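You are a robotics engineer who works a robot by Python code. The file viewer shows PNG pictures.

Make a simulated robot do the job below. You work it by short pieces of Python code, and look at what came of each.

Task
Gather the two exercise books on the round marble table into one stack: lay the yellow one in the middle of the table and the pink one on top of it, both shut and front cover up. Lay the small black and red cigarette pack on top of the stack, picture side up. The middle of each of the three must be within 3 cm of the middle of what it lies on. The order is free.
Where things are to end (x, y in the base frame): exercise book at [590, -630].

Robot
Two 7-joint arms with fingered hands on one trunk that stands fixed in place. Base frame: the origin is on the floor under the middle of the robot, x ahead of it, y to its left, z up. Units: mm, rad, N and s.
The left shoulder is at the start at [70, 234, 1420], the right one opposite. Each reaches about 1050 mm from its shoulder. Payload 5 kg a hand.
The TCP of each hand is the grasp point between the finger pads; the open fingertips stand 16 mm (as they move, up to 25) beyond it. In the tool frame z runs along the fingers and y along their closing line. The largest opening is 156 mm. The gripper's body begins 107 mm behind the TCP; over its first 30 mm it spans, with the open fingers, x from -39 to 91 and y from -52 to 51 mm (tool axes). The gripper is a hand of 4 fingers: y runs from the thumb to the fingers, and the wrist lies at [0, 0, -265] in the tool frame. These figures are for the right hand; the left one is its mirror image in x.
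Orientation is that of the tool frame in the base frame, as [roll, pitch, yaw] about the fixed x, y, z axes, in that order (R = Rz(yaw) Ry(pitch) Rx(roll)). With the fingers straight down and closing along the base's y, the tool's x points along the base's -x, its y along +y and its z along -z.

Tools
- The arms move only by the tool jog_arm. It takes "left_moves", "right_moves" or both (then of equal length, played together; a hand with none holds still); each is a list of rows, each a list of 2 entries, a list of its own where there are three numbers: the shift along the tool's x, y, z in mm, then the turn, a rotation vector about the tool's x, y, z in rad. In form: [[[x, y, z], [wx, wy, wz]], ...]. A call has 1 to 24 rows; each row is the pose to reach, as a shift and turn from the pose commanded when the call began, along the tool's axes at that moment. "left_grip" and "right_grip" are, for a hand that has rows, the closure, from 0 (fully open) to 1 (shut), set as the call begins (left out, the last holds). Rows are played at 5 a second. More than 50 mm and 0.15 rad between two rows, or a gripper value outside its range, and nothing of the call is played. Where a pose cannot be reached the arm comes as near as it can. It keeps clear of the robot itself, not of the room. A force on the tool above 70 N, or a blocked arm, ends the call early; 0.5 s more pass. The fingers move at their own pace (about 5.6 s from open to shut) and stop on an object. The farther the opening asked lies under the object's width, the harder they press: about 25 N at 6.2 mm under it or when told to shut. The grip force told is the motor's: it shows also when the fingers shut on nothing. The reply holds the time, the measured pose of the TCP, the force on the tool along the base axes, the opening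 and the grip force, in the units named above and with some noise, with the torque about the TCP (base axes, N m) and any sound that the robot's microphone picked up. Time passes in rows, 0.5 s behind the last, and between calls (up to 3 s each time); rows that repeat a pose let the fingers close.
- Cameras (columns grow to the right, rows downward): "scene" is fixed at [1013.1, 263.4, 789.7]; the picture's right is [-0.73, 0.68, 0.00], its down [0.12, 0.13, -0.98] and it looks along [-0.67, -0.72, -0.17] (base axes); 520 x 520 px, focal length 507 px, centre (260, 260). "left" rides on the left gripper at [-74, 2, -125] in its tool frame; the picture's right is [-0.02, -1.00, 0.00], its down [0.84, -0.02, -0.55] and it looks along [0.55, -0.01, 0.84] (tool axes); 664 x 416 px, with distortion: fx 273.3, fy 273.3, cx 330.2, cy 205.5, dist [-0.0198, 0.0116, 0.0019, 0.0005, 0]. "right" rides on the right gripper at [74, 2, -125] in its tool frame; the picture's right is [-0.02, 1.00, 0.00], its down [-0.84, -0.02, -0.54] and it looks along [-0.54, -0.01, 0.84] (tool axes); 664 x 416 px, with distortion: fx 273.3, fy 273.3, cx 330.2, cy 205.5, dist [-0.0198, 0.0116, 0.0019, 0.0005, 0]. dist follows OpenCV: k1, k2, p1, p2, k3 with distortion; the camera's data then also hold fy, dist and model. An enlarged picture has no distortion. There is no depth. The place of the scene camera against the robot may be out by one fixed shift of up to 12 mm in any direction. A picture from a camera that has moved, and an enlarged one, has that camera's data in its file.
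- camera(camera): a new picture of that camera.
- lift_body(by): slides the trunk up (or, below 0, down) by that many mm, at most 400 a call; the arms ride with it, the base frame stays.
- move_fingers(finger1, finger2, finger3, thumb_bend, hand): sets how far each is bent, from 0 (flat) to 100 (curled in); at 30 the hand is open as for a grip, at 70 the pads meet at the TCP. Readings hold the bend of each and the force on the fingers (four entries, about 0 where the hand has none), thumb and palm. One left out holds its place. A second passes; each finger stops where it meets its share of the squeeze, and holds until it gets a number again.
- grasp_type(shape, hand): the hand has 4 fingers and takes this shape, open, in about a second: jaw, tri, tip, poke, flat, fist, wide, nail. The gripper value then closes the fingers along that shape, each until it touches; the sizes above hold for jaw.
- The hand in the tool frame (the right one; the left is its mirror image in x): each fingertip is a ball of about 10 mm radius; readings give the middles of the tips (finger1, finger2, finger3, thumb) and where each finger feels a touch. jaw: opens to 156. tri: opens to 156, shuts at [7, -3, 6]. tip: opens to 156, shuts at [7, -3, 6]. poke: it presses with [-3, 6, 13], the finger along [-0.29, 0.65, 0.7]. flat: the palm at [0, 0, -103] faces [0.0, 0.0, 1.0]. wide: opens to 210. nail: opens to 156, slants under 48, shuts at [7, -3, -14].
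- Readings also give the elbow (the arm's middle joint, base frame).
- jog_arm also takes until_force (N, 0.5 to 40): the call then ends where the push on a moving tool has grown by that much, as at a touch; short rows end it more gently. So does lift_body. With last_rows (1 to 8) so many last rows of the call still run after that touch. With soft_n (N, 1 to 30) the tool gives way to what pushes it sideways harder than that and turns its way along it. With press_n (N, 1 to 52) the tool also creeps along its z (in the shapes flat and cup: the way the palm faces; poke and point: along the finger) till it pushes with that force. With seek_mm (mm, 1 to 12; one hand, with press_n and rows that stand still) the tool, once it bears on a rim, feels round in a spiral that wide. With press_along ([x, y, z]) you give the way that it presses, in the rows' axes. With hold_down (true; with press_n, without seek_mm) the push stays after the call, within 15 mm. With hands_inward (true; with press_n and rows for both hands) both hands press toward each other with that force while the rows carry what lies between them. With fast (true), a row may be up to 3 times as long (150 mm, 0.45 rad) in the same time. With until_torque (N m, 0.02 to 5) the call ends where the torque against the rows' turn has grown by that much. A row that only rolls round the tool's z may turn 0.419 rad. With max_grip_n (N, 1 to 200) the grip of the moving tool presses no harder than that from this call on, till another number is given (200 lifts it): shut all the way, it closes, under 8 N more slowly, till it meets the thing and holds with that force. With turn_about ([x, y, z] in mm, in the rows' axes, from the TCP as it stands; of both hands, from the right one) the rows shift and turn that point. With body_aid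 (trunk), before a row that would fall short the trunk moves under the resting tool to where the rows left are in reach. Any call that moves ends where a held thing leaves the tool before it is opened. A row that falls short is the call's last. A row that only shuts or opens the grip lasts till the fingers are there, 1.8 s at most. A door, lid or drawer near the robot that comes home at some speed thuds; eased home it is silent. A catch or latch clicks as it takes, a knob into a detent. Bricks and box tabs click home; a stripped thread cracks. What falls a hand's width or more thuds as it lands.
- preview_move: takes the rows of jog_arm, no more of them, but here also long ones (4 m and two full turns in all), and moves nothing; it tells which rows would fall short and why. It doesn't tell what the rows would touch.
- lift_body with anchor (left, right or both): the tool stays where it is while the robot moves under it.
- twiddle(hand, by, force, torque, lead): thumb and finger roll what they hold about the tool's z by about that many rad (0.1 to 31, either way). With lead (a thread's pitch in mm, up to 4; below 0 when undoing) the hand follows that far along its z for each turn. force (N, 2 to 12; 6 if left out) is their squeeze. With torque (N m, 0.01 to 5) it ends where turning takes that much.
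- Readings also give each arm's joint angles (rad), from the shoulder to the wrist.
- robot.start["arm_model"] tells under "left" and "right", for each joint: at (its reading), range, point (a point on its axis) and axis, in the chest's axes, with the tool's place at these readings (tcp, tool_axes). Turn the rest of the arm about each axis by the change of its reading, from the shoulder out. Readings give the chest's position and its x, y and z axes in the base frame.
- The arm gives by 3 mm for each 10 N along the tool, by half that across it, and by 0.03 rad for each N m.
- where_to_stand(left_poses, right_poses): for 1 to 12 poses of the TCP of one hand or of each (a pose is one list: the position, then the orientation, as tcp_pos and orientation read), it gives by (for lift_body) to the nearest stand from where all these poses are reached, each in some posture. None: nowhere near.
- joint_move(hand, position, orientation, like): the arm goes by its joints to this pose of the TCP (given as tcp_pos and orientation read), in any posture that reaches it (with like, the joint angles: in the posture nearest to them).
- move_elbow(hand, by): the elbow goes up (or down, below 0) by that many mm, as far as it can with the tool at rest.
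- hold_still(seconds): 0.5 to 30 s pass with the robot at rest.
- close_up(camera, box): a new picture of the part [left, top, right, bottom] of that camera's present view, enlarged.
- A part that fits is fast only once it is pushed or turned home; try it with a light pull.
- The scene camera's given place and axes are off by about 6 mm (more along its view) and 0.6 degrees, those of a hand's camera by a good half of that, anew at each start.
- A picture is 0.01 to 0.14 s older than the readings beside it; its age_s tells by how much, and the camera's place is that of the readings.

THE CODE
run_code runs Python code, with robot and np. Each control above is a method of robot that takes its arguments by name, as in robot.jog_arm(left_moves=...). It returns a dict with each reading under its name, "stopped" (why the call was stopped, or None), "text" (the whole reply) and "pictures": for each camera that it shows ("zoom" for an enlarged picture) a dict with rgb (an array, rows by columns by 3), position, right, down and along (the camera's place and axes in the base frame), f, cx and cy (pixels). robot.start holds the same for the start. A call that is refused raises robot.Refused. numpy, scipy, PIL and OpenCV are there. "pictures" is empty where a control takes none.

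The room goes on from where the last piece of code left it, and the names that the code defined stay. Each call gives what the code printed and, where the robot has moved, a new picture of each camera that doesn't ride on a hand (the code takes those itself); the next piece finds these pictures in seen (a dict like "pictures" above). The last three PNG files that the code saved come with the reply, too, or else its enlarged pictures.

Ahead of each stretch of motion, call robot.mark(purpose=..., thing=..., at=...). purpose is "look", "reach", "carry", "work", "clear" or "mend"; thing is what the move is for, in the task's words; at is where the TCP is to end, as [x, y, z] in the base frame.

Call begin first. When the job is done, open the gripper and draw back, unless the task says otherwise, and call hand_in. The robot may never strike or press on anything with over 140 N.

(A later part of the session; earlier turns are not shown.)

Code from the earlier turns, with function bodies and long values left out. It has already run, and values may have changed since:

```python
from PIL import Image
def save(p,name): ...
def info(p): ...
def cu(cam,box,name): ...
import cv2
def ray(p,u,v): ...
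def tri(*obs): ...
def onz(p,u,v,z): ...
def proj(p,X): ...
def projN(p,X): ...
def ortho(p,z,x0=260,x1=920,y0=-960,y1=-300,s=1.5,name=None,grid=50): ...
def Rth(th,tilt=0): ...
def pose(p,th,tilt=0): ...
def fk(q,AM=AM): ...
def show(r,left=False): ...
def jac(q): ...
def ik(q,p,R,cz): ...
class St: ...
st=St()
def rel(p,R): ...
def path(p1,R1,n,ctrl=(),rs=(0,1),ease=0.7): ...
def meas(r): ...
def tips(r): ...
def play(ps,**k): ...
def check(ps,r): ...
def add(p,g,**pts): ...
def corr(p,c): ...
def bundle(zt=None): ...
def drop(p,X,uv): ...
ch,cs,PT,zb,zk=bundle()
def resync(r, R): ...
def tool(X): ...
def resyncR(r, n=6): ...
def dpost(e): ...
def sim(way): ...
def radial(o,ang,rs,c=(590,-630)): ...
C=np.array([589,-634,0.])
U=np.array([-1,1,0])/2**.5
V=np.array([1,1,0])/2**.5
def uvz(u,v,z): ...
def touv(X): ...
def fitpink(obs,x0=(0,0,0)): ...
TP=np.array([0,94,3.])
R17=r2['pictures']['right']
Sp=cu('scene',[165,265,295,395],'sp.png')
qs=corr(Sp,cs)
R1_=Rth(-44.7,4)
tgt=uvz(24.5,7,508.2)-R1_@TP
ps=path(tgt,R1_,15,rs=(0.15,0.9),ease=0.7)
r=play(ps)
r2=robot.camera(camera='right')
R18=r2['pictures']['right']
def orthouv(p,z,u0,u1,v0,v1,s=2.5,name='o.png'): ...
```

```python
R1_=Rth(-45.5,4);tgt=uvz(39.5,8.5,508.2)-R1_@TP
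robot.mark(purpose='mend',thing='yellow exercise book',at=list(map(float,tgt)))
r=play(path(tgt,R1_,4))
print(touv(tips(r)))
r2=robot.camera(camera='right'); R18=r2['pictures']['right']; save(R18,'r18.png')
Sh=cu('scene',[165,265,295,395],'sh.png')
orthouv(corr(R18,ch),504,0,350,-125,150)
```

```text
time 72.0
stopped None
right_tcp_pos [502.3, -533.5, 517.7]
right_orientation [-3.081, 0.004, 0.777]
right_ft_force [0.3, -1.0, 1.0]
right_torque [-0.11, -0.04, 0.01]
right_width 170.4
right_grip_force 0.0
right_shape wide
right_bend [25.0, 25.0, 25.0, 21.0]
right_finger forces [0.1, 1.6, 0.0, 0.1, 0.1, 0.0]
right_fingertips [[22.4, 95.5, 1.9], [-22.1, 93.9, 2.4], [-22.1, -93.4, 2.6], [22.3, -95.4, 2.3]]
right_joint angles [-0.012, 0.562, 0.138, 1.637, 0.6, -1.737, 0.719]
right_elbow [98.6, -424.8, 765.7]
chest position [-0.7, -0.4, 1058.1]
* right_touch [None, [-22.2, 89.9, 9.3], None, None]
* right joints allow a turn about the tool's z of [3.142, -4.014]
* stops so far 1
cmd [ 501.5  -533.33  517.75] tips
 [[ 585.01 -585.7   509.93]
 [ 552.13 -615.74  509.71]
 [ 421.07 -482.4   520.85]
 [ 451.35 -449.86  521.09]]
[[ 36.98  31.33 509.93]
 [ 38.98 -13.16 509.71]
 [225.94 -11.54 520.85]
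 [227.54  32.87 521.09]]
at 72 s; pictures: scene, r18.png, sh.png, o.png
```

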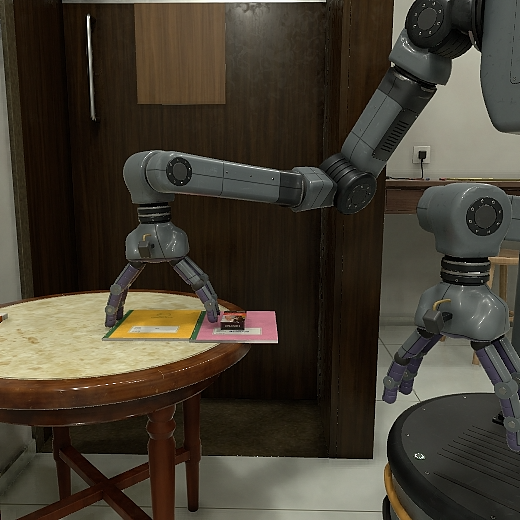

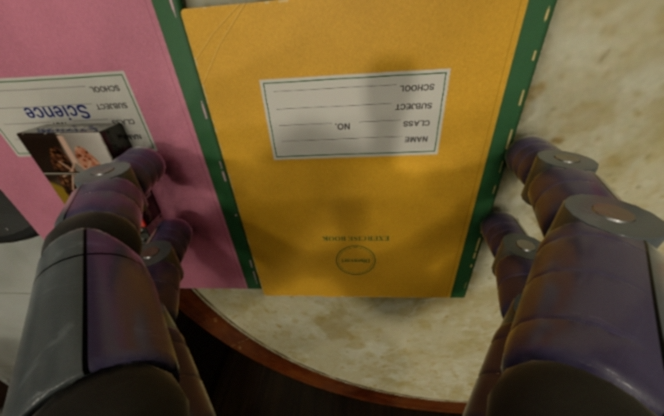

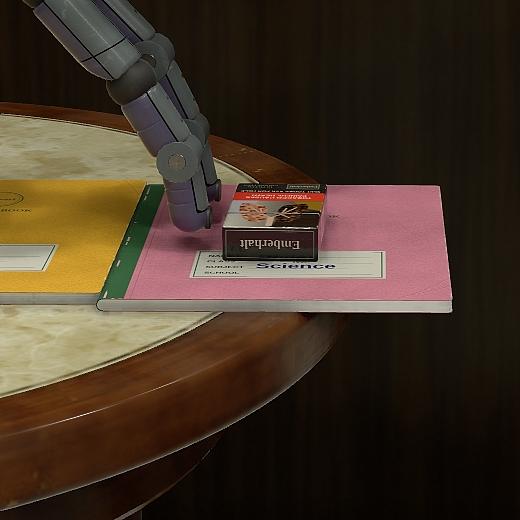

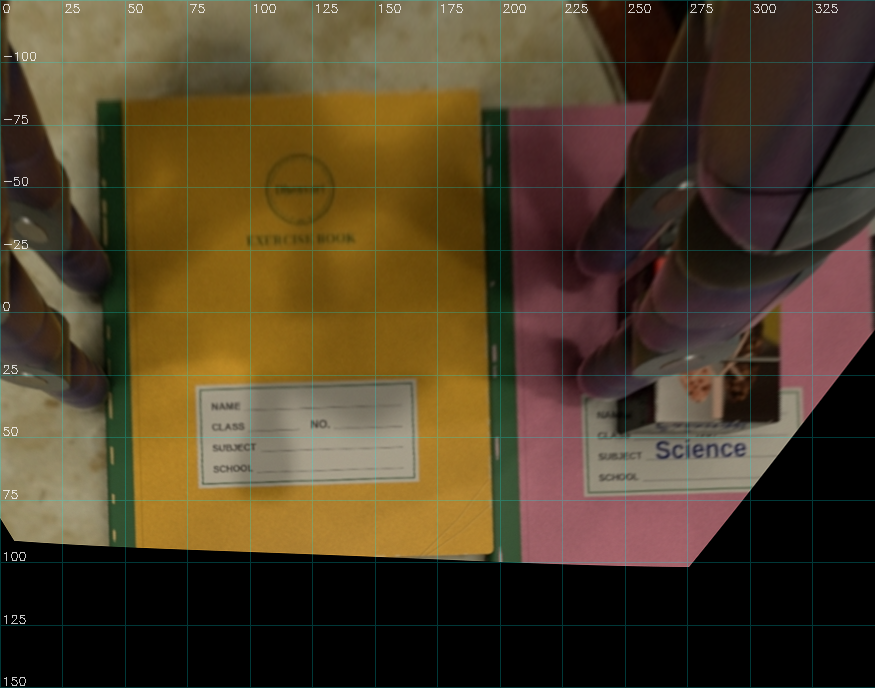

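```python
qs=corr(Sh,cs);S_flush=Sh
PC,PA=fitpink([(qs,'P1',(452,300)),(qs,'P4',(440,185)),(qs,'P3',(168,184)),(qs,'P2',(123,299)),(qs,'Pa',(386,251)),(qs,'Pb',(196,250)),(qs,'Pc',(189,278)),(qs,'Pd',(387,279))])
Vb=np.array([np.cos(np.radians(PA)),np.sin(np.radians(PA)),0]);Ub=np.array([-Vb[1],Vb[0],0])
TM=np.array([0,-94.4,2.45]);R1_=Rth(PA-90,-5)
tp=PC+90*Ub;tp[2]=510.6;tgt=tp-R1_@TM
ps=path(tgt,R1_,13,ctrl=[st.p+[0,0,42]-6*U,st.p+[0,0,42],tgt+[0,0,35]],rs=(0.25,0.95),ease=0.55)
T=np.array(st.r['right_fingertips'])
for p,R in ps: print(touv(p+T@R.T)[[1,3]].ravel())
check(ps,st.r)
robot.mark(purpose='reach',thing='pink exercise book',at=list(map(float,tgt)))
r=play(ps)
print(touv(tips(r)))
r2=robot.camera(camera='right'); R19=r2['pictures']['right']; save(R19,'r19.png')
Sh=cu('scene',[165,265,295,395],'sh.png')
```

```text
[ 405.49 -437.65  504.73] [268.6    9.08 504.73] 46.389159532956874 [ 0.37  0.59  0.47  0.74 -0.67 -0.22  0.11 -0.5  -0.77 -0.03  0.89  0.62
  0.11 -0.53 -0.55 -0.43]
[ 38.87 -13.6  515.7  227.31  32.45 529.01]
[ 38.5  -13.6  523.75 226.94  32.45 537.06]
[ 39.96 -13.6  531.55 228.4   32.44 544.85]
[ 44.79 -13.46 538.72 233.39  32.29 550.61]
[ 54.43 -13.19 544.56 243.32  31.99 553.73]
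[ 69.47 -12.84 548.46 258.68  31.61 554.17]
[ 89.16 -12.45 550.24 278.64  31.17 552.03]
[111.34 -12.05 549.9  301.01  30.71 547.54]
[132.94 -11.64 547.56 322.7   30.25 541.11]
[150.87 -11.27 543.51 340.64  29.84 533.27]
[163.03 -10.95 538.25 352.74  29.48 524.81]
[169.08 -10.71 532.56 358.71  29.23 516.74]
[170.52 -10.65 527.06 360.13  29.16 510.66]
elbow [-325, -325, -327, -332, -340, -351, -364, -378, -391, -402, -410, -415, -416] [ -36.26 -379.52  755.11] [-0.44  0.41  0.16  2.12  0.38 -1.64  0.84]
every row is in reach
right fingertips at the last pose, as now bent (base frame): [[492.0, -490.0, 528.0], [461.0, -521.0, 528.0], [326.0, -392.0, 511.0], [355.0, -359.0, 511.0]]
time 75.1
stopped None
right_tcp_pos [408.3, -440.6, 520.9]
right_orientation [3.059, -0.002, 0.811]
right_ft_force [0.8, 0.1, -0.2]
right_torque [-0.01, 0.03, 0.03]
right_width 170.4
right_grip_force 0.0
right_shape wide
right_bend [25.0, 25.0, 25.0, 22.0]
right_finger forces [0.1, 0.1, 0.1, 0.0, 0.0, 0.0]
right_fingertips [[22.4, 95.5, 1.9], [-22.7, 95.2, 2.0], [-22.1, -93.4, 2.6], [22.3, -95.4, 2.3]]
right_joint angles [-0.433, 0.405, 0.166, 2.124, 0.379, -1.649, 0.834]
right_elbow [-33.8, -377.4, 755.6]
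chest position [-0.5, -0.5, 1058.1]
* right joints allow a turn about the tool's z of [1.92, -4.538]
* stops so far 1
cmd [ 408.26 -440.29  521.27] tips
 [[ 492.83 -490.03  526.93]
 [ 461.56 -522.53  526.72]
 [ 325.77 -392.64  510.56]
 [ 354.88 -359.06  510.78]]
[[169.8   33.8  526.93]
 [168.94 -11.29 526.72]
 [356.8  -15.47 510.56]
 [359.95  28.86 510.78]]
at 75 s; pictures: scene, r19.png, sh.png
```

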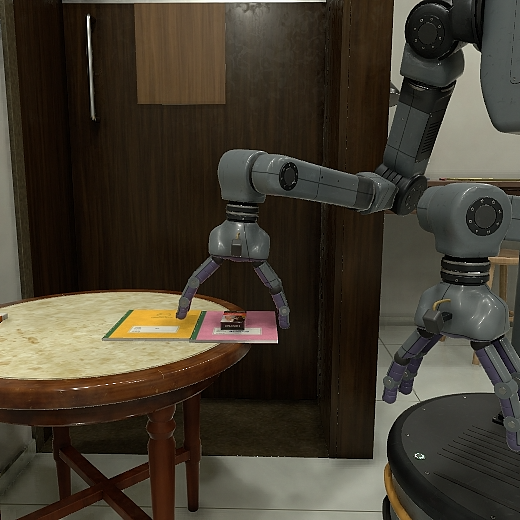

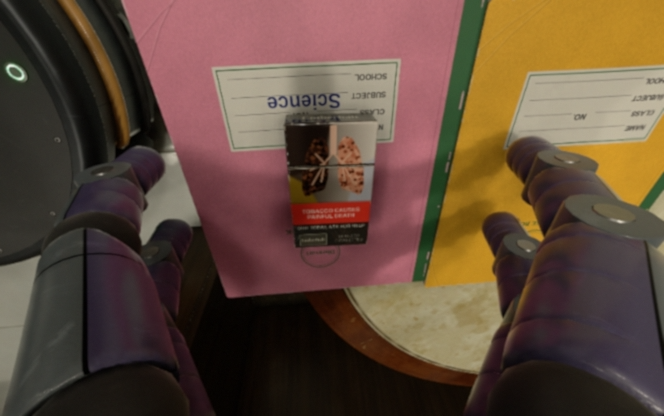

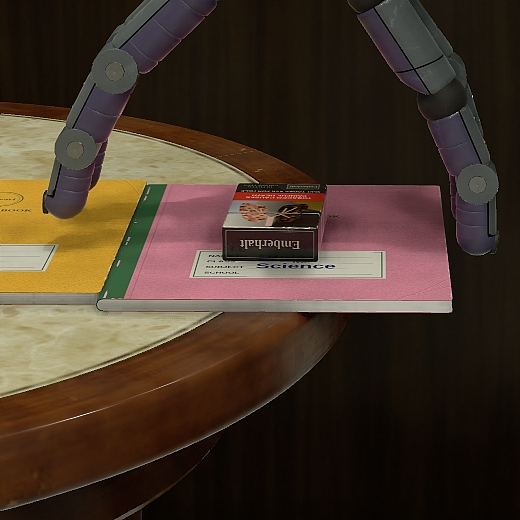

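```python
p0=st.p.copy()
robot.mark(purpose='work',thing='pink exercise book',at=list(map(float,p0-17*Ub-[0,0,6.5])))
ps=[(p0-a*Ub-[0,0,d],st.R) for a,d in [(3,.3),(6,.5),(8.7,.5),(10.7,1.8),(12.7,3.5),(14.7,5.2),(17,6.5)]]
r=play(ps)
print(touv(tips(r)))
r2=robot.camera(camera='right'); R20=r2['pictures']['right']; save(R20,'r20.png')
Sh=cu('scene',[165,265,295,395],'sh.png')
```

```text
time 77.0
stopped None
right_tcp_pos [420.0, -451.5, 515.5]
right_orientation [3.059, -0.002, 0.811]
right_ft_force [-1.2, 1.2, 0.4]
right_torque [0.1, 0.13, 0.06]
right_width 170.1
right_grip_force 0.1
right_shape wide
right_bend [25.0, 25.0, 24.0, 21.0]
right_finger forces [0.0, 0.1, 1.1, 0.0, 0.7, 0.0]
right_fingertips [[22.4, 95.5, 1.9], [-22.7, 95.2, 2.0], [-22.2, -95.5, 2.0], [23.1, -95.2, 2.2]]
right_joint angles [-0.394, 0.421, 0.166, 2.072, 0.393, -1.641, 0.82]
right_elbow [-19.7, -382.4, 750.8]
chest position [-0.8, -0.4, 1058.1]
* right_touch [None, None, [-23.0, -90.2, 9.1], [21.5, -89.7, 9.3]]
* right joints allow a turn about the tool's z of [2.094, -4.538]
* stops so far 1
cmd [ 420.57 -452.02  514.77] tips
 [[ 504.53 -500.93  521.53]
 [ 473.26 -533.43  521.32]
 [ 335.84 -402.14  505.58]
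 [ 367.27 -369.52  505.5 ]]
[[153.82  34.37 521.53]
 [152.96 -10.73 521.32]
 [342.96 -15.06 505.58]
 [343.8   30.23 505.5 ]]
at 77 s; pictures: scene, r20.png, sh.png
```

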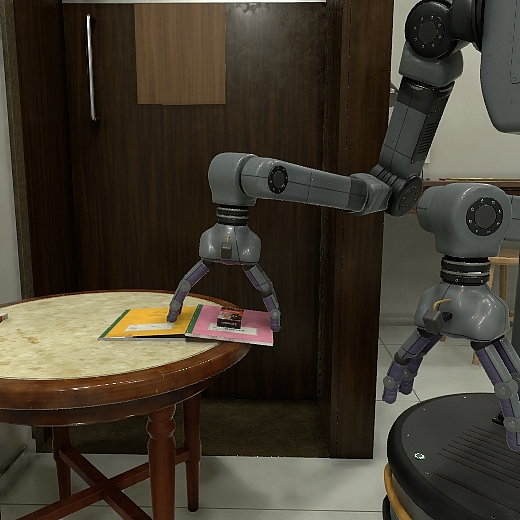

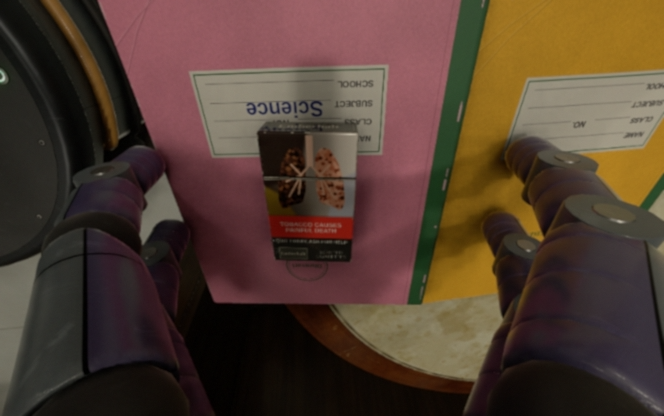

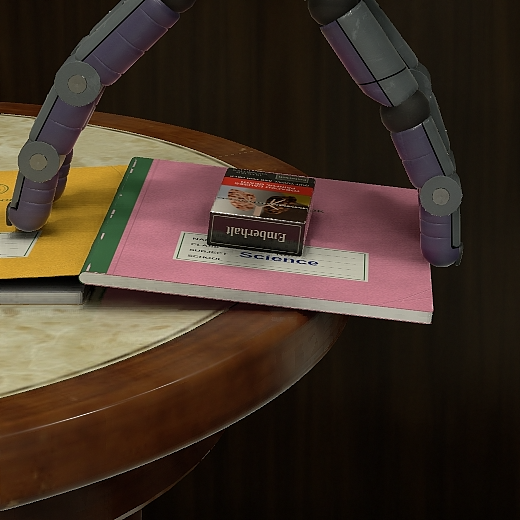

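```python
Sh=cu('scene',[140,285,225,370],'sh.png')
a=(255*(Sh['rgb'][240:380,190:370]/255.)**.7).astype(np.uint8);Image.fromarray(cv2.resize(a,None,fx=6,fy=6,interpolation=cv2.INTER_CUBIC)).save('d.png')
A=cu('right',[380,0,540,320],'a.png')
```

```text
at 77 s; pictures: sh.png, d.png, a.png
```

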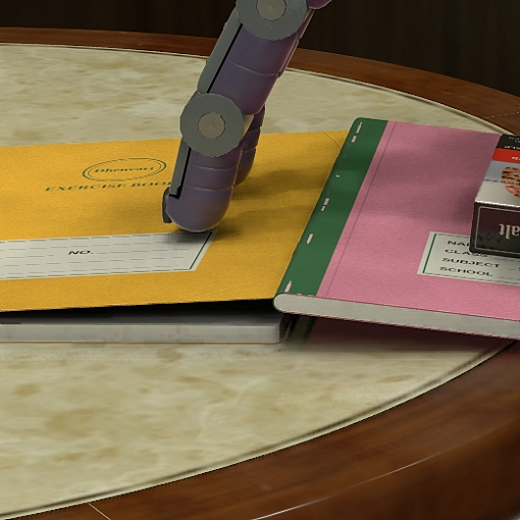

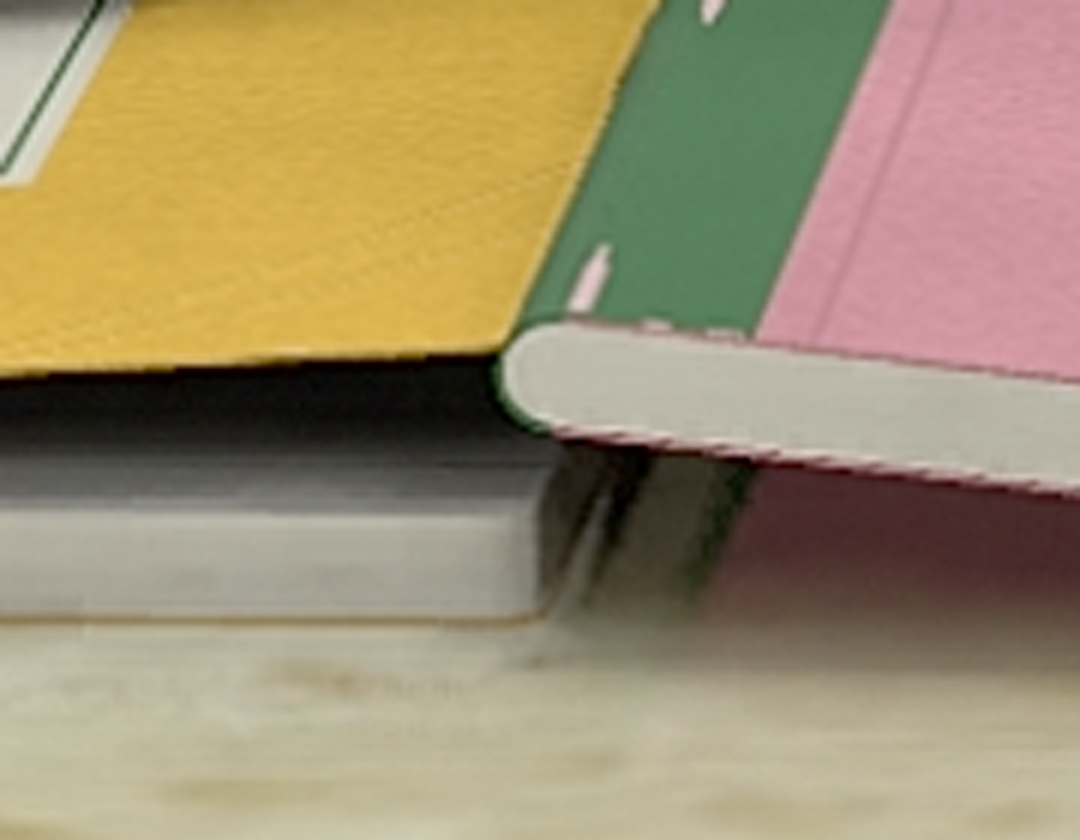

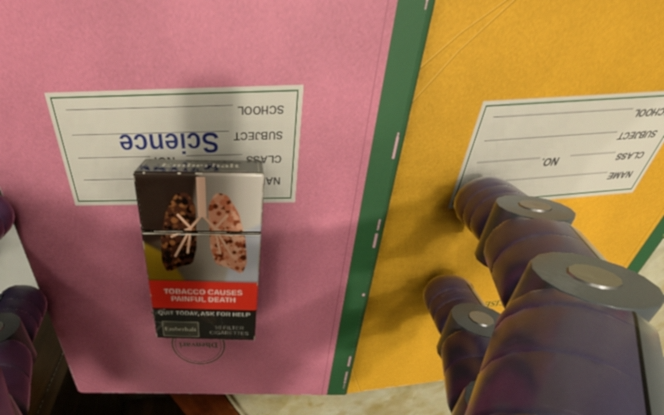

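```python
tp=st.p+st.R@TM
robot.mark(purpose='work',thing='yellow exercise book',at=list(map(float,tp-Rth(PA-90,-2.8)@TM)))
ps=[(tp-Rth(PA-90,t)@TM,Rth(PA-90,t)) for t in (-4.4,-3.7,-3.1,-2.8)]
r=play(ps)
print(touv(tips(r)))
Sp=cu('scene',[165,265,295,395],'sp.png')
Sh=cu('scene',[140,285,225,370],'sh.png')
a=(255*(Sh['rgb'][240:380,190:370]/255.)**.7).astype(np.uint8);Image.fromarray(cv2.resize(a,None,fx=5,fy=5,interpolation=cv2.INTER_CUBIC)).save('d.png')
```

```text
time 78.3
stopped None
right_tcp_pos [420.3, -452.1, 511.3]
right_orientation [3.095, -0.002, 0.809]
right_ft_force [0.1, 0.3, 1.9]
right_torque [0.09, 0.13, -0.01]
right_width 170.3
right_grip_force 0.0
right_shape wide
right_bend [25.0, 25.0, 25.0, 23.0]
right_finger forces [0.0, 0.1, 1.2, 0.0, 0.4, 0.0]
right_fingertips [[22.4, 95.5, 1.9], [-22.7, 95.2, 2.0], [-22.8, -94.5, 3.7], [22.3, -93.8, 3.5]]
right_joint angles [-0.367, 0.426, 0.166, 2.039, 0.426, -1.663, 0.808]
right_elbow [-15.0, -380.2, 752.3]
chest position [-0.7, -0.4, 1058.1]
* right_touch [None, None, [-22.3, -89.0, 8.5], [21.2, -89.3, 10.3]]
* right joints allow a turn about the tool's z of [2.269, -6.283]
* stops so far 1
cmd [ 420.81 -452.25  511.16] tips
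 [[ 504.85 -501.8   513.89]
 [ 473.51 -534.23  513.69]
 [ 336.39 -403.55  503.16]
 [ 368.02 -371.39  503.48]]
[[152.98  33.98 513.89]
 [152.21 -11.12 513.69]
 [341.57 -15.67 503.16]
 [341.95  29.44 503.48]]
at 78 s; pictures: scene, sp.png, sh.png, d.png
```

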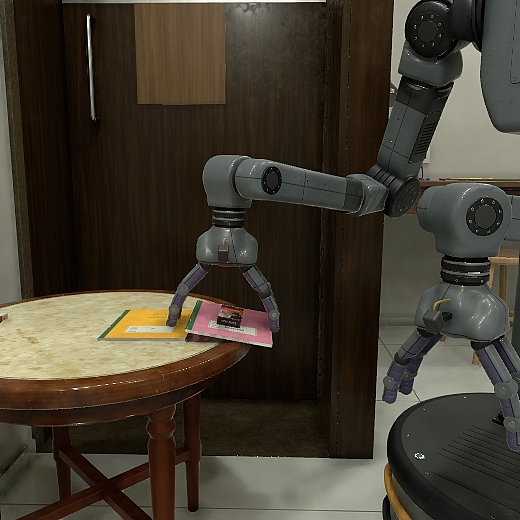

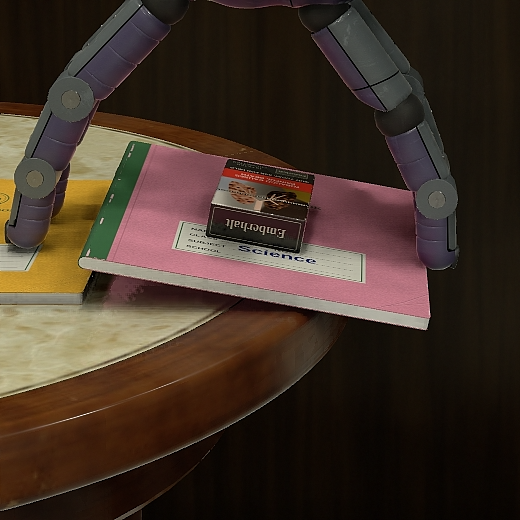

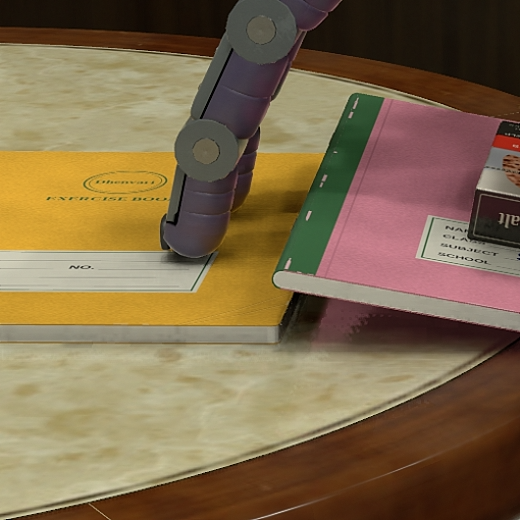

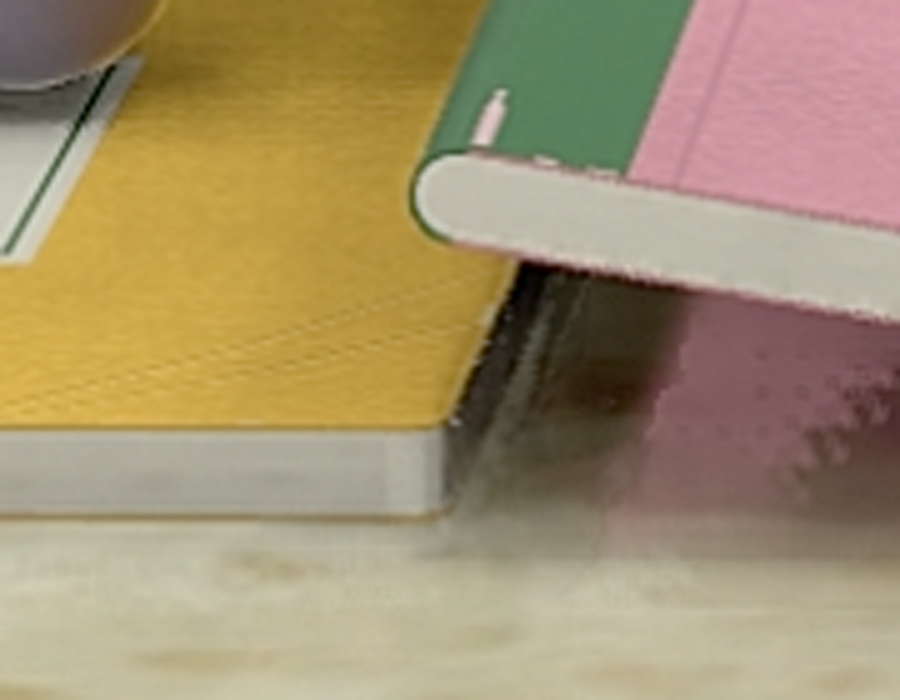

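```python
tp0=st.p+st.R@TM;print(touv(tp0))
def tpose(tp,th,t): R=Rth(th,t);return (tp-R@TM,R)
ps=[tpose(tp0-a*Ub+[0,0,d],PA-90,t) for a,d,t in [(2.5,.5,-3.3),(6,1.4,-3.9),(10,2.6,-4.5),(14,3.8,-5),(18,4.8,-5),(23,5.1,-5),(28,5.0,-5),(32,4.8,-5)]]
robot.mark(purpose='carry',thing='pink exercise book',at=list(map(float,uvz(-6,3,519.5))))
r=play(ps)
print(touv(tips(r)))
r2=robot.camera(camera='right'); R21=r2['pictures']['right']; save(R21,'r21.png')
Sp=cu('scene',[145,265,275,395],'sp.png')
```

```text
[341.58   7.31 504.1 ]
time 80.3
stopped None
right_tcp_pos [442.4, -471.9, 520.1]
right_orientation [3.063, -0.001, 0.809]
right_ft_force [-1.6, 0.4, 2.0]
right_torque [0.2, 0.13, -0.03]
right_width 169.9
right_grip_force 0.0
right_shape wide
right_bend [25.0, 25.0, 24.0, 21.0]
right_finger forces [0.1, 0.0, 0.6, 0.0, 1.9, 0.0]
right_fingertips [[22.4, 95.5, 1.9], [-22.7, 95.2, 2.0], [-21.8, -96.1, 1.7], [22.0, -95.3, 1.3]]
right_joint angles [-0.325, 0.464, 0.173, 2.002, 0.44, -1.648, 0.803]
right_elbow [-1.2, -396.9, 751.6]
chest position [-0.5, 0.1, 1057.4]
* right_touch [None, None, [-22.6, -90.6, 9.8], [22.3, -92.5, 9.5]]
* right joints allow a turn about the tool's z of [2.443, -6.283]
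* stops so far 1
cmd [ 443.74 -474.09  519.57] tips
 [[ 526.86 -521.51  525.73]
 [ 495.52 -553.94  525.56]
 [ 358.13 -421.63  510.84]
 [ 388.92 -390.47  511.34]]
[[123.48  35.6  525.73]
 [122.71  -9.5  525.56]
 [313.41 -13.08 510.84]
 [313.68  30.72 511.34]]
at 80 s; pictures: scene, r21.png, sp.png
```

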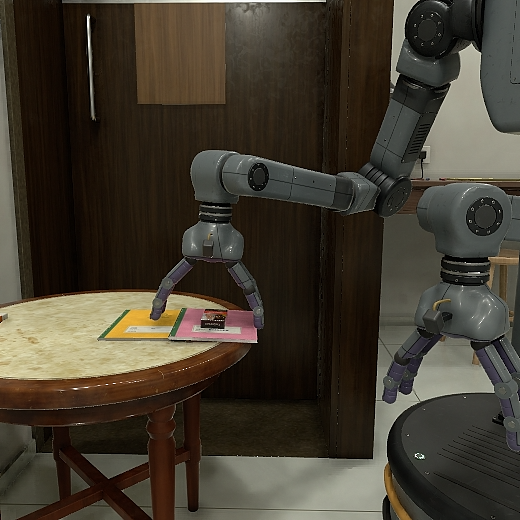

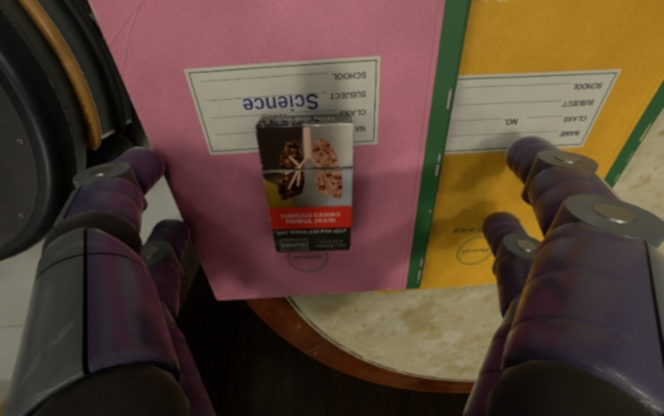

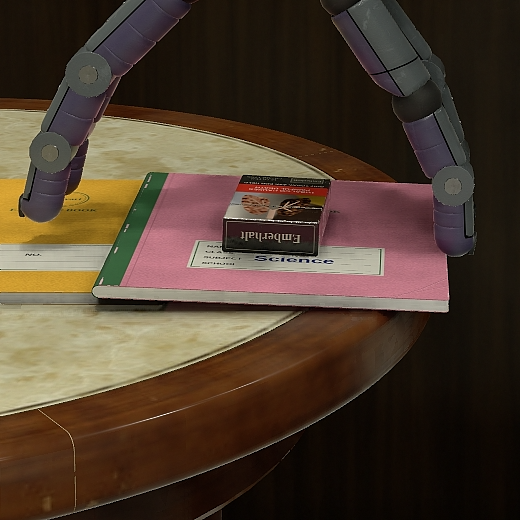

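```python
tp0=st.p+st.R@TM;print(touv(tp0))
ps=[tpose(uvz(u,v,z),PA-90,-5) for u,v,z in [(315,8,510),(319.5,8,509),(319.5,8,507.3)]]
for s in np.linspace(0,1,13)[1:]:
    e=0.3*s+0.7*(3*s*s-2*s**3);ps.append(tpose(uvz(319.5+(235-319.5)*e,8-2.5*e,507.3),PA-90,-5))
r=play(ps)
print(touv(tips(r)))
r2=robot.camera(camera='right'); R22=r2['pictures']['right']; save(R22,'r22.png')
Sp=cu('scene',[80,250,230,400],'sp.png')
orthouv(corr(R22,ch),507,-30,320,-125,150)
```

```text
[309.59   8.08 508.9 ]
time 83.7
stopped None
right_tcp_pos [495.2, -529.0, 517.6]
right_orientation [3.056, -0.002, 0.811]
right_ft_force [0.8, 0.9, -0.2]
right_torque [-0.01, 0.0, 0.03]
right_width 170.5
right_grip_force 0.1
right_shape wide
right_bend [25.0, 25.0, 25.0, 22.0]
right_finger forces [0.1, 0.1, 0.0, 0.1, 0.3, 0.1]
right_fingertips [[22.4, 95.5, 1.9], [-22.7, 95.2, 2.0], [-22.8, -93.9, 3.0], [22.0, -95.3, 1.3]]
right_joint angles [-0.147, 0.536, 0.159, 1.784, 0.496, -1.623, 0.73]
right_elbow [55.5, -415.3, 756.7]
chest position [-0.3, -0.2, 1057.4]
* right joints allow a turn about the tool's z of [2.967, -4.189]
* stops so far 1
cmd [ 494.65 -528.66  517.97] tips
 [[ 579.72 -578.42  523.92]
 [ 548.45 -610.91  523.7 ]
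 [ 411.87 -481.25  506.54]
 [ 441.61 -447.71  508.2 ]]
[[ 45.86  32.74 523.92]
 [ 45.   -12.35 523.7 ]
 [233.26 -17.24 506.54]
 [235.95  27.5  508.2 ]]
at 84 s; pictures: scene, r22.png, sp.png, o.png
```

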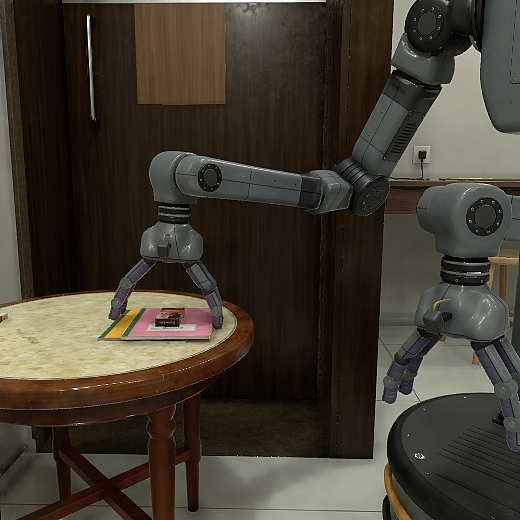

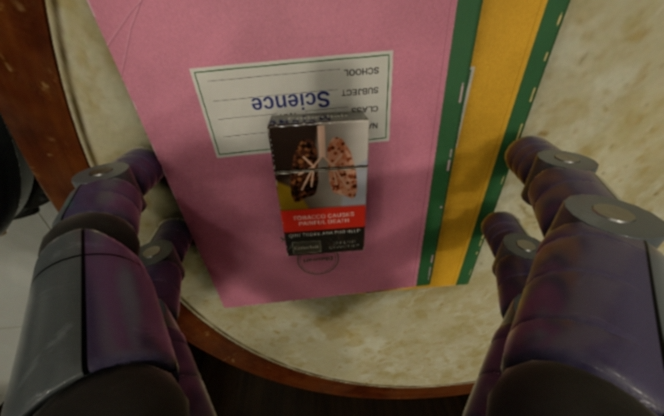

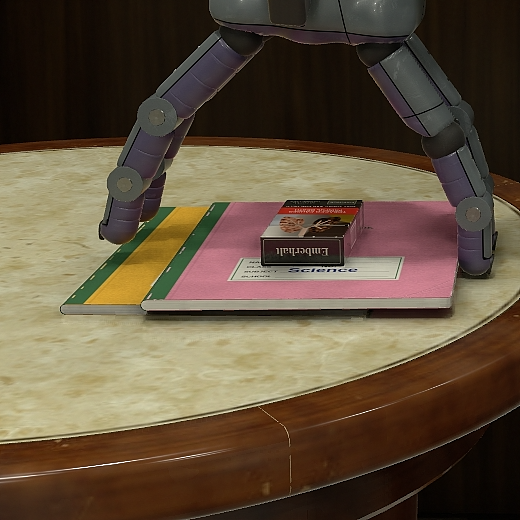

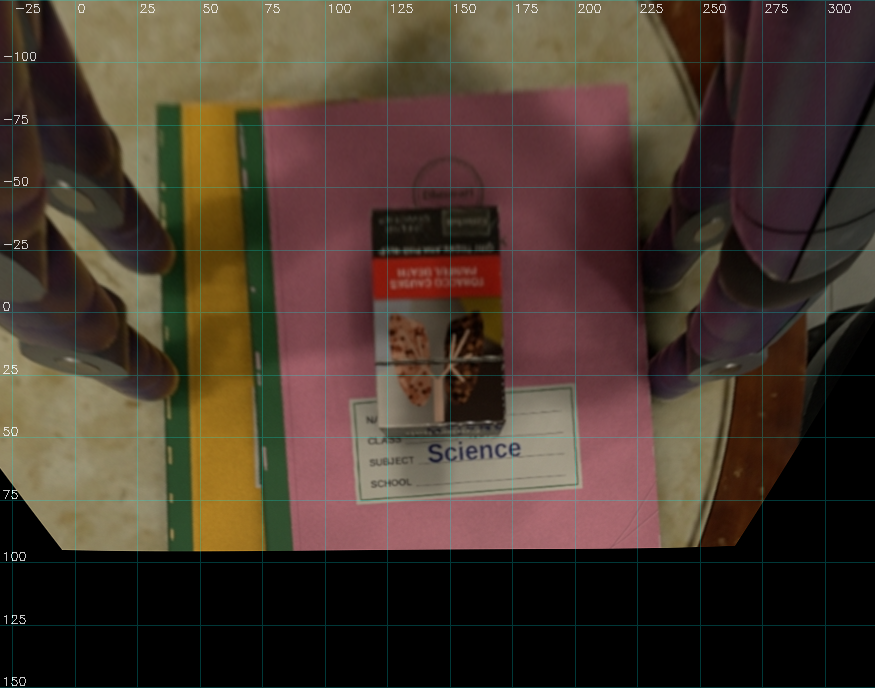

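```python
ps=[]
for s in np.linspace(0,1,19)[1:]:
    e=0.25*s+0.75*(3*s*s-2*s**3);ps.append(tpose(uvz(235+(84-235)*e,5.5-5.5*e,507.5),PA-90-2.8*min(1,e*4),-5))
robot.mark(purpose='carry',thing='pink exercise book on the yellow exercise book',at=list(map(float,ps[-1][0])))
r=play(ps)
print(touv(tips(r)))
r2=robot.camera(camera='right'); R23=r2['pictures']['right']; save(R23,'r23.png')
Sp=cu('scene',[20,245,170,395],'sp.png')
orthouv(corr(R23,ch),509.6,-150,150,-125,150)
```

```text
time 87.8
stopped None
right_tcp_pos [593.6, -641.4, 517.7]
right_orientation [3.058, -0.001, 0.76]
right_ft_force [-0.9, 0.7, 1.5]
right_torque [0.07, 0.03, 0.01]
right_width 170.2
right_grip_force 0.0
right_shape wide
right_bend [25.0, 25.0, 25.0, 22.0]
right_finger forces [0.0, 0.0, 0.5, 0.1, 1.1, 0.0]
right_fingertips [[22.4, 95.5, 1.9], [-22.7, 95.2, 2.0], [-22.1, -93.9, 2.3], [22.0, -93.7, 2.9]]
right_joint angles [0.307, 0.642, 0.017, 1.199, 0.557, -1.513, 0.579]
right_elbow [187.2, -447.1, 798.2]
chest position [-0.3, -0.0, 1057.4]
* right_touch [None, None, [-22.3, -86.6, 7.0], [22.2, -87.9, 7.6]]
* right joints allow a turn about the tool's z of [2.967, -3.84]
* stops so far 1
cmd [ 594.3  -642.56  518.17] tips
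 [[ 675.5  -695.07  523.8 ]
 [ 642.61 -725.93  523.63]
 [ 513.26 -588.93  507.55]
 [ 545.39 -558.73  507.01]]
[[-104.35   17.99  523.8 ]
 [-102.91  -27.09  523.63]
 [  85.43  -21.69  507.55]
 [  84.06   22.39  507.01]]
at 88 s; pictures: scene, r23.png, sp.png, o.png
```

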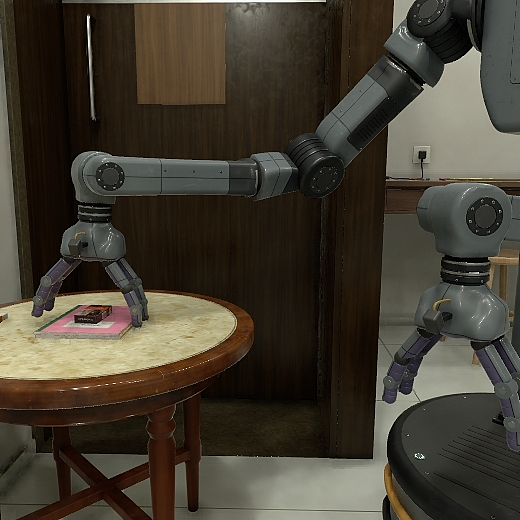

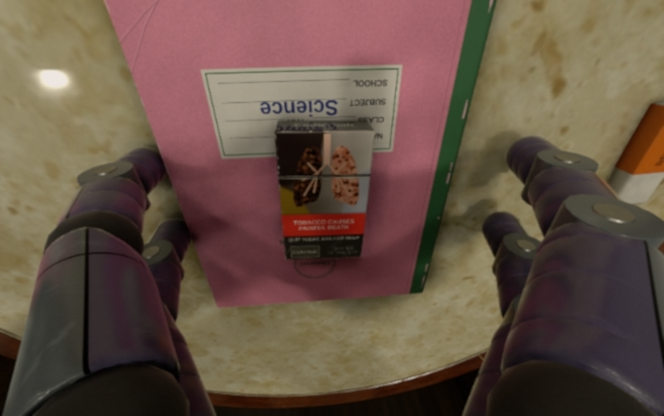

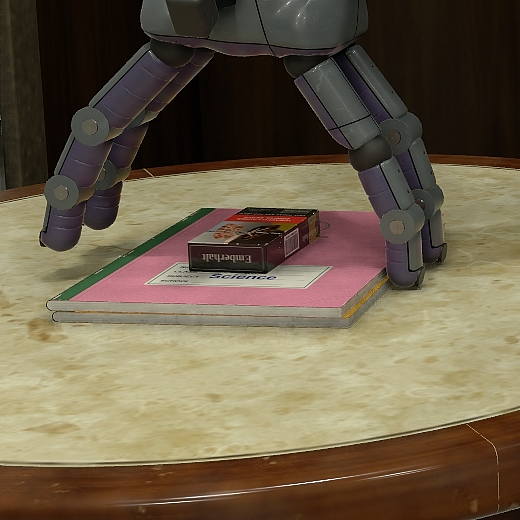

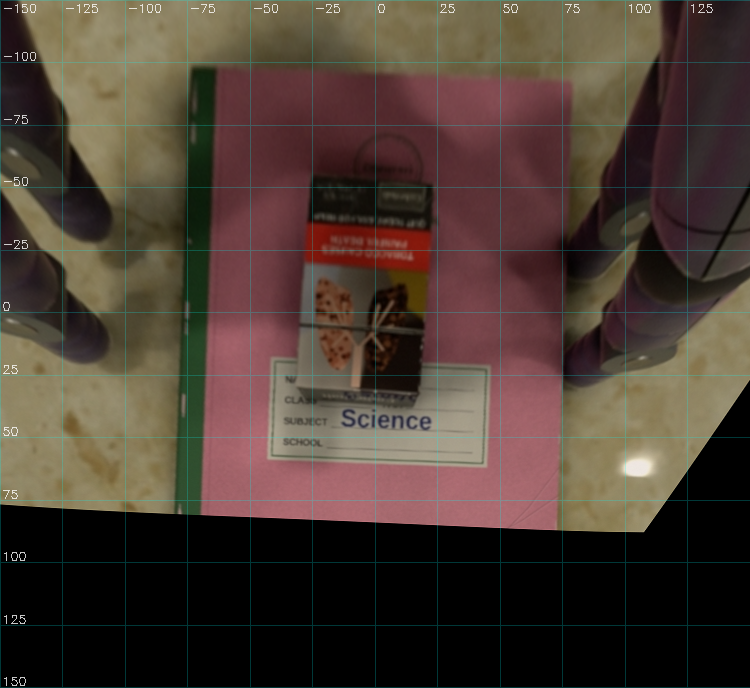

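```python
p0=st.p.copy();tgt=uvz(25,2,680)
robot.mark(purpose='clear',thing='exercise books',at=list(map(float,tgt)))
first=[(p0+4*U+[0,0,.3],st.R),(p0+9*U+[0,0,1.5],st.R),(p0+11*U+[0,0,7],st.R)]
keep=(st.p,st.R);st.p=first[-1][0]
rest=path(tgt,Rth(-46.4,0),8,ctrl=[st.p+[0,0,80]],rs=(0.2,1),ease=0.5);st.p,st.R=keep
r=play(first+rest)
r2=robot.camera(camera='right'); R24=r2['pictures']['right']; save(R24,'r24.png')
Sp=cu('scene',[0,250,150,400],'sp.png')
ortho(corr(R24,ch),509.6,400,850,-880,-480,2,name='o.png');
```

```text
time 90.5
stopped None
right_tcp_pos [574.0, -616.4, 680.4]
right_orientation [-3.139, 0.001, 0.762]
right_ft_force [0.2, 0.4, 0.6]
right_torque [-0.01, 0.04, -0.01]
right_width 169.5
right_grip_force 0.0
right_shape wide
right_bend [25.0, 25.0, 24.0, 22.0]
right_finger forces [0.0, 0.0, 0.0, 0.1, 0.1, 0.0]
right_fingertips [[22.4, 95.5, 1.9], [-22.7, 95.2, 2.0], [-22.3, -94.1, 2.6], [23.6, -93.9, 3.2]]
right_joint angles [0.339, 0.714, 0.124, 1.492, 0.656, -1.93, 0.654]
right_elbow [186.3, -468.3, 823.2]
chest position [-0.6, 0.2, 1059.0]
* right joints allow a turn about the tool's z of [3.142, -3.84]
* stops so far 1
cmd [ 572.74 -614.91  680.  ] tips
 [[ 656.13 -670.02  678.23]
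 [ 623.3  -700.94  678.18]
 [ 492.9  -563.71  678.07]
 [ 526.24 -532.17  677.42]]
at 90 s; pictures: scene, r24.png, sp.png, o.png
```

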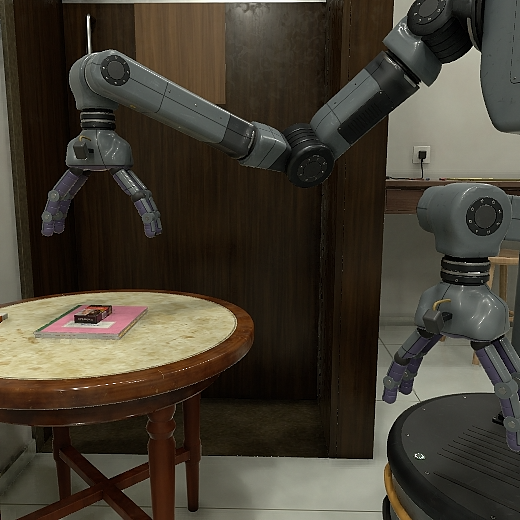

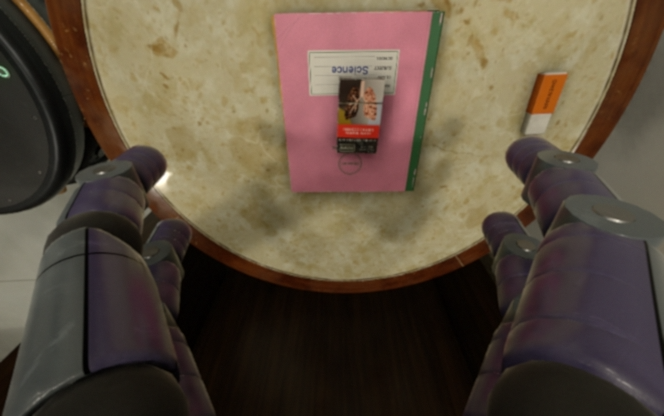

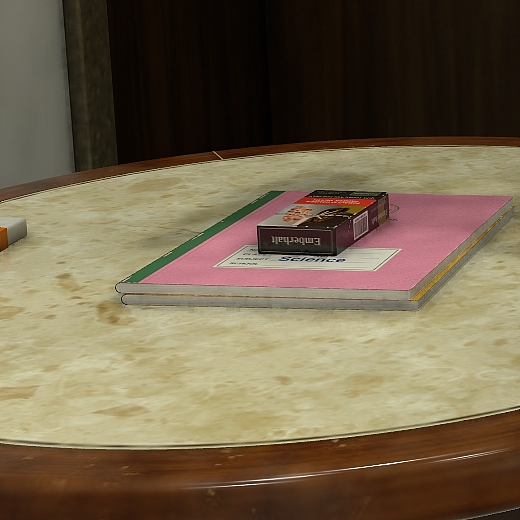

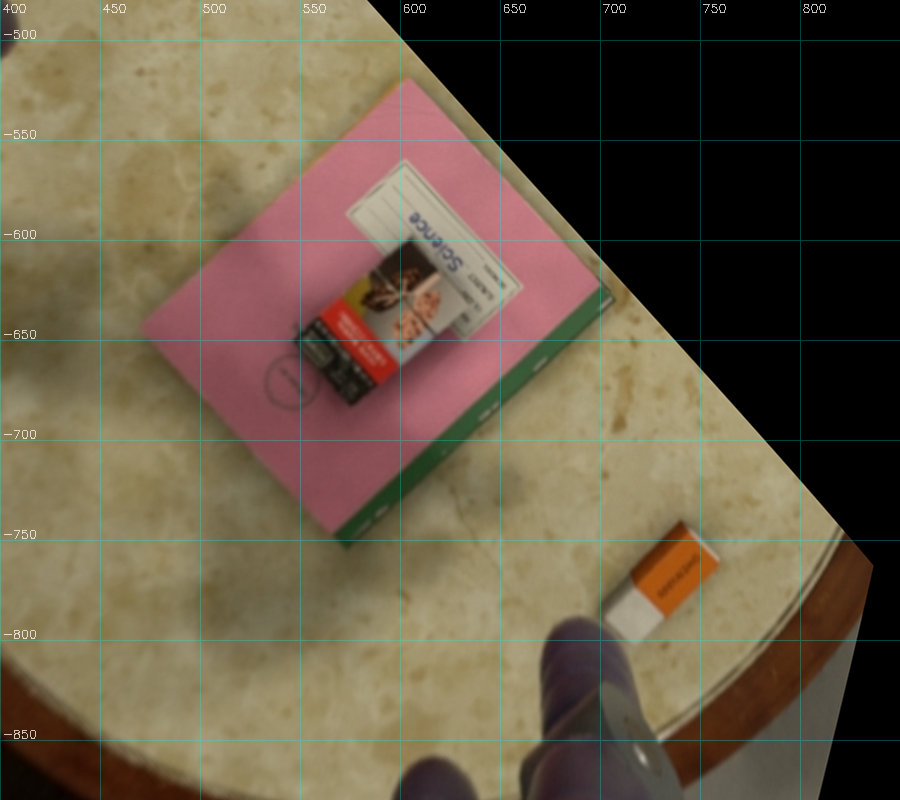

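```python
q=corr(R24,ch)
pk=np.mean([onz(q,*uv,509.6) for uv in [(274,14),(442,11),(414,191),(292,192)]],0)
ck=np.mean([onz(q,*uv,525.6) for uv in [(339,79),(384,79),(376,153),(336,153)]],0)
qs=corr(Sp,cs)
d=onz(qs,417,301,504)-onz(qs,410,291,509.6)
print('pink',pk,np.linalg.norm(pk[:2]-[590,-630]),'pack',ck,np.linalg.norm((ck-pk)[:2]),'yellow corner vs pink',d[:2])
```

```text
pink [ 588.37 -637.08  509.6 ] 7.260510375044803 pack [ 591.88 -637.18  525.6 ] 3.5165717535454717 yellow corner vs pink [-2.94  1.23]
at 90 s; pictures: none, as the robot has not moved
```

Request:
hand_in()

```text
Handed in.
```

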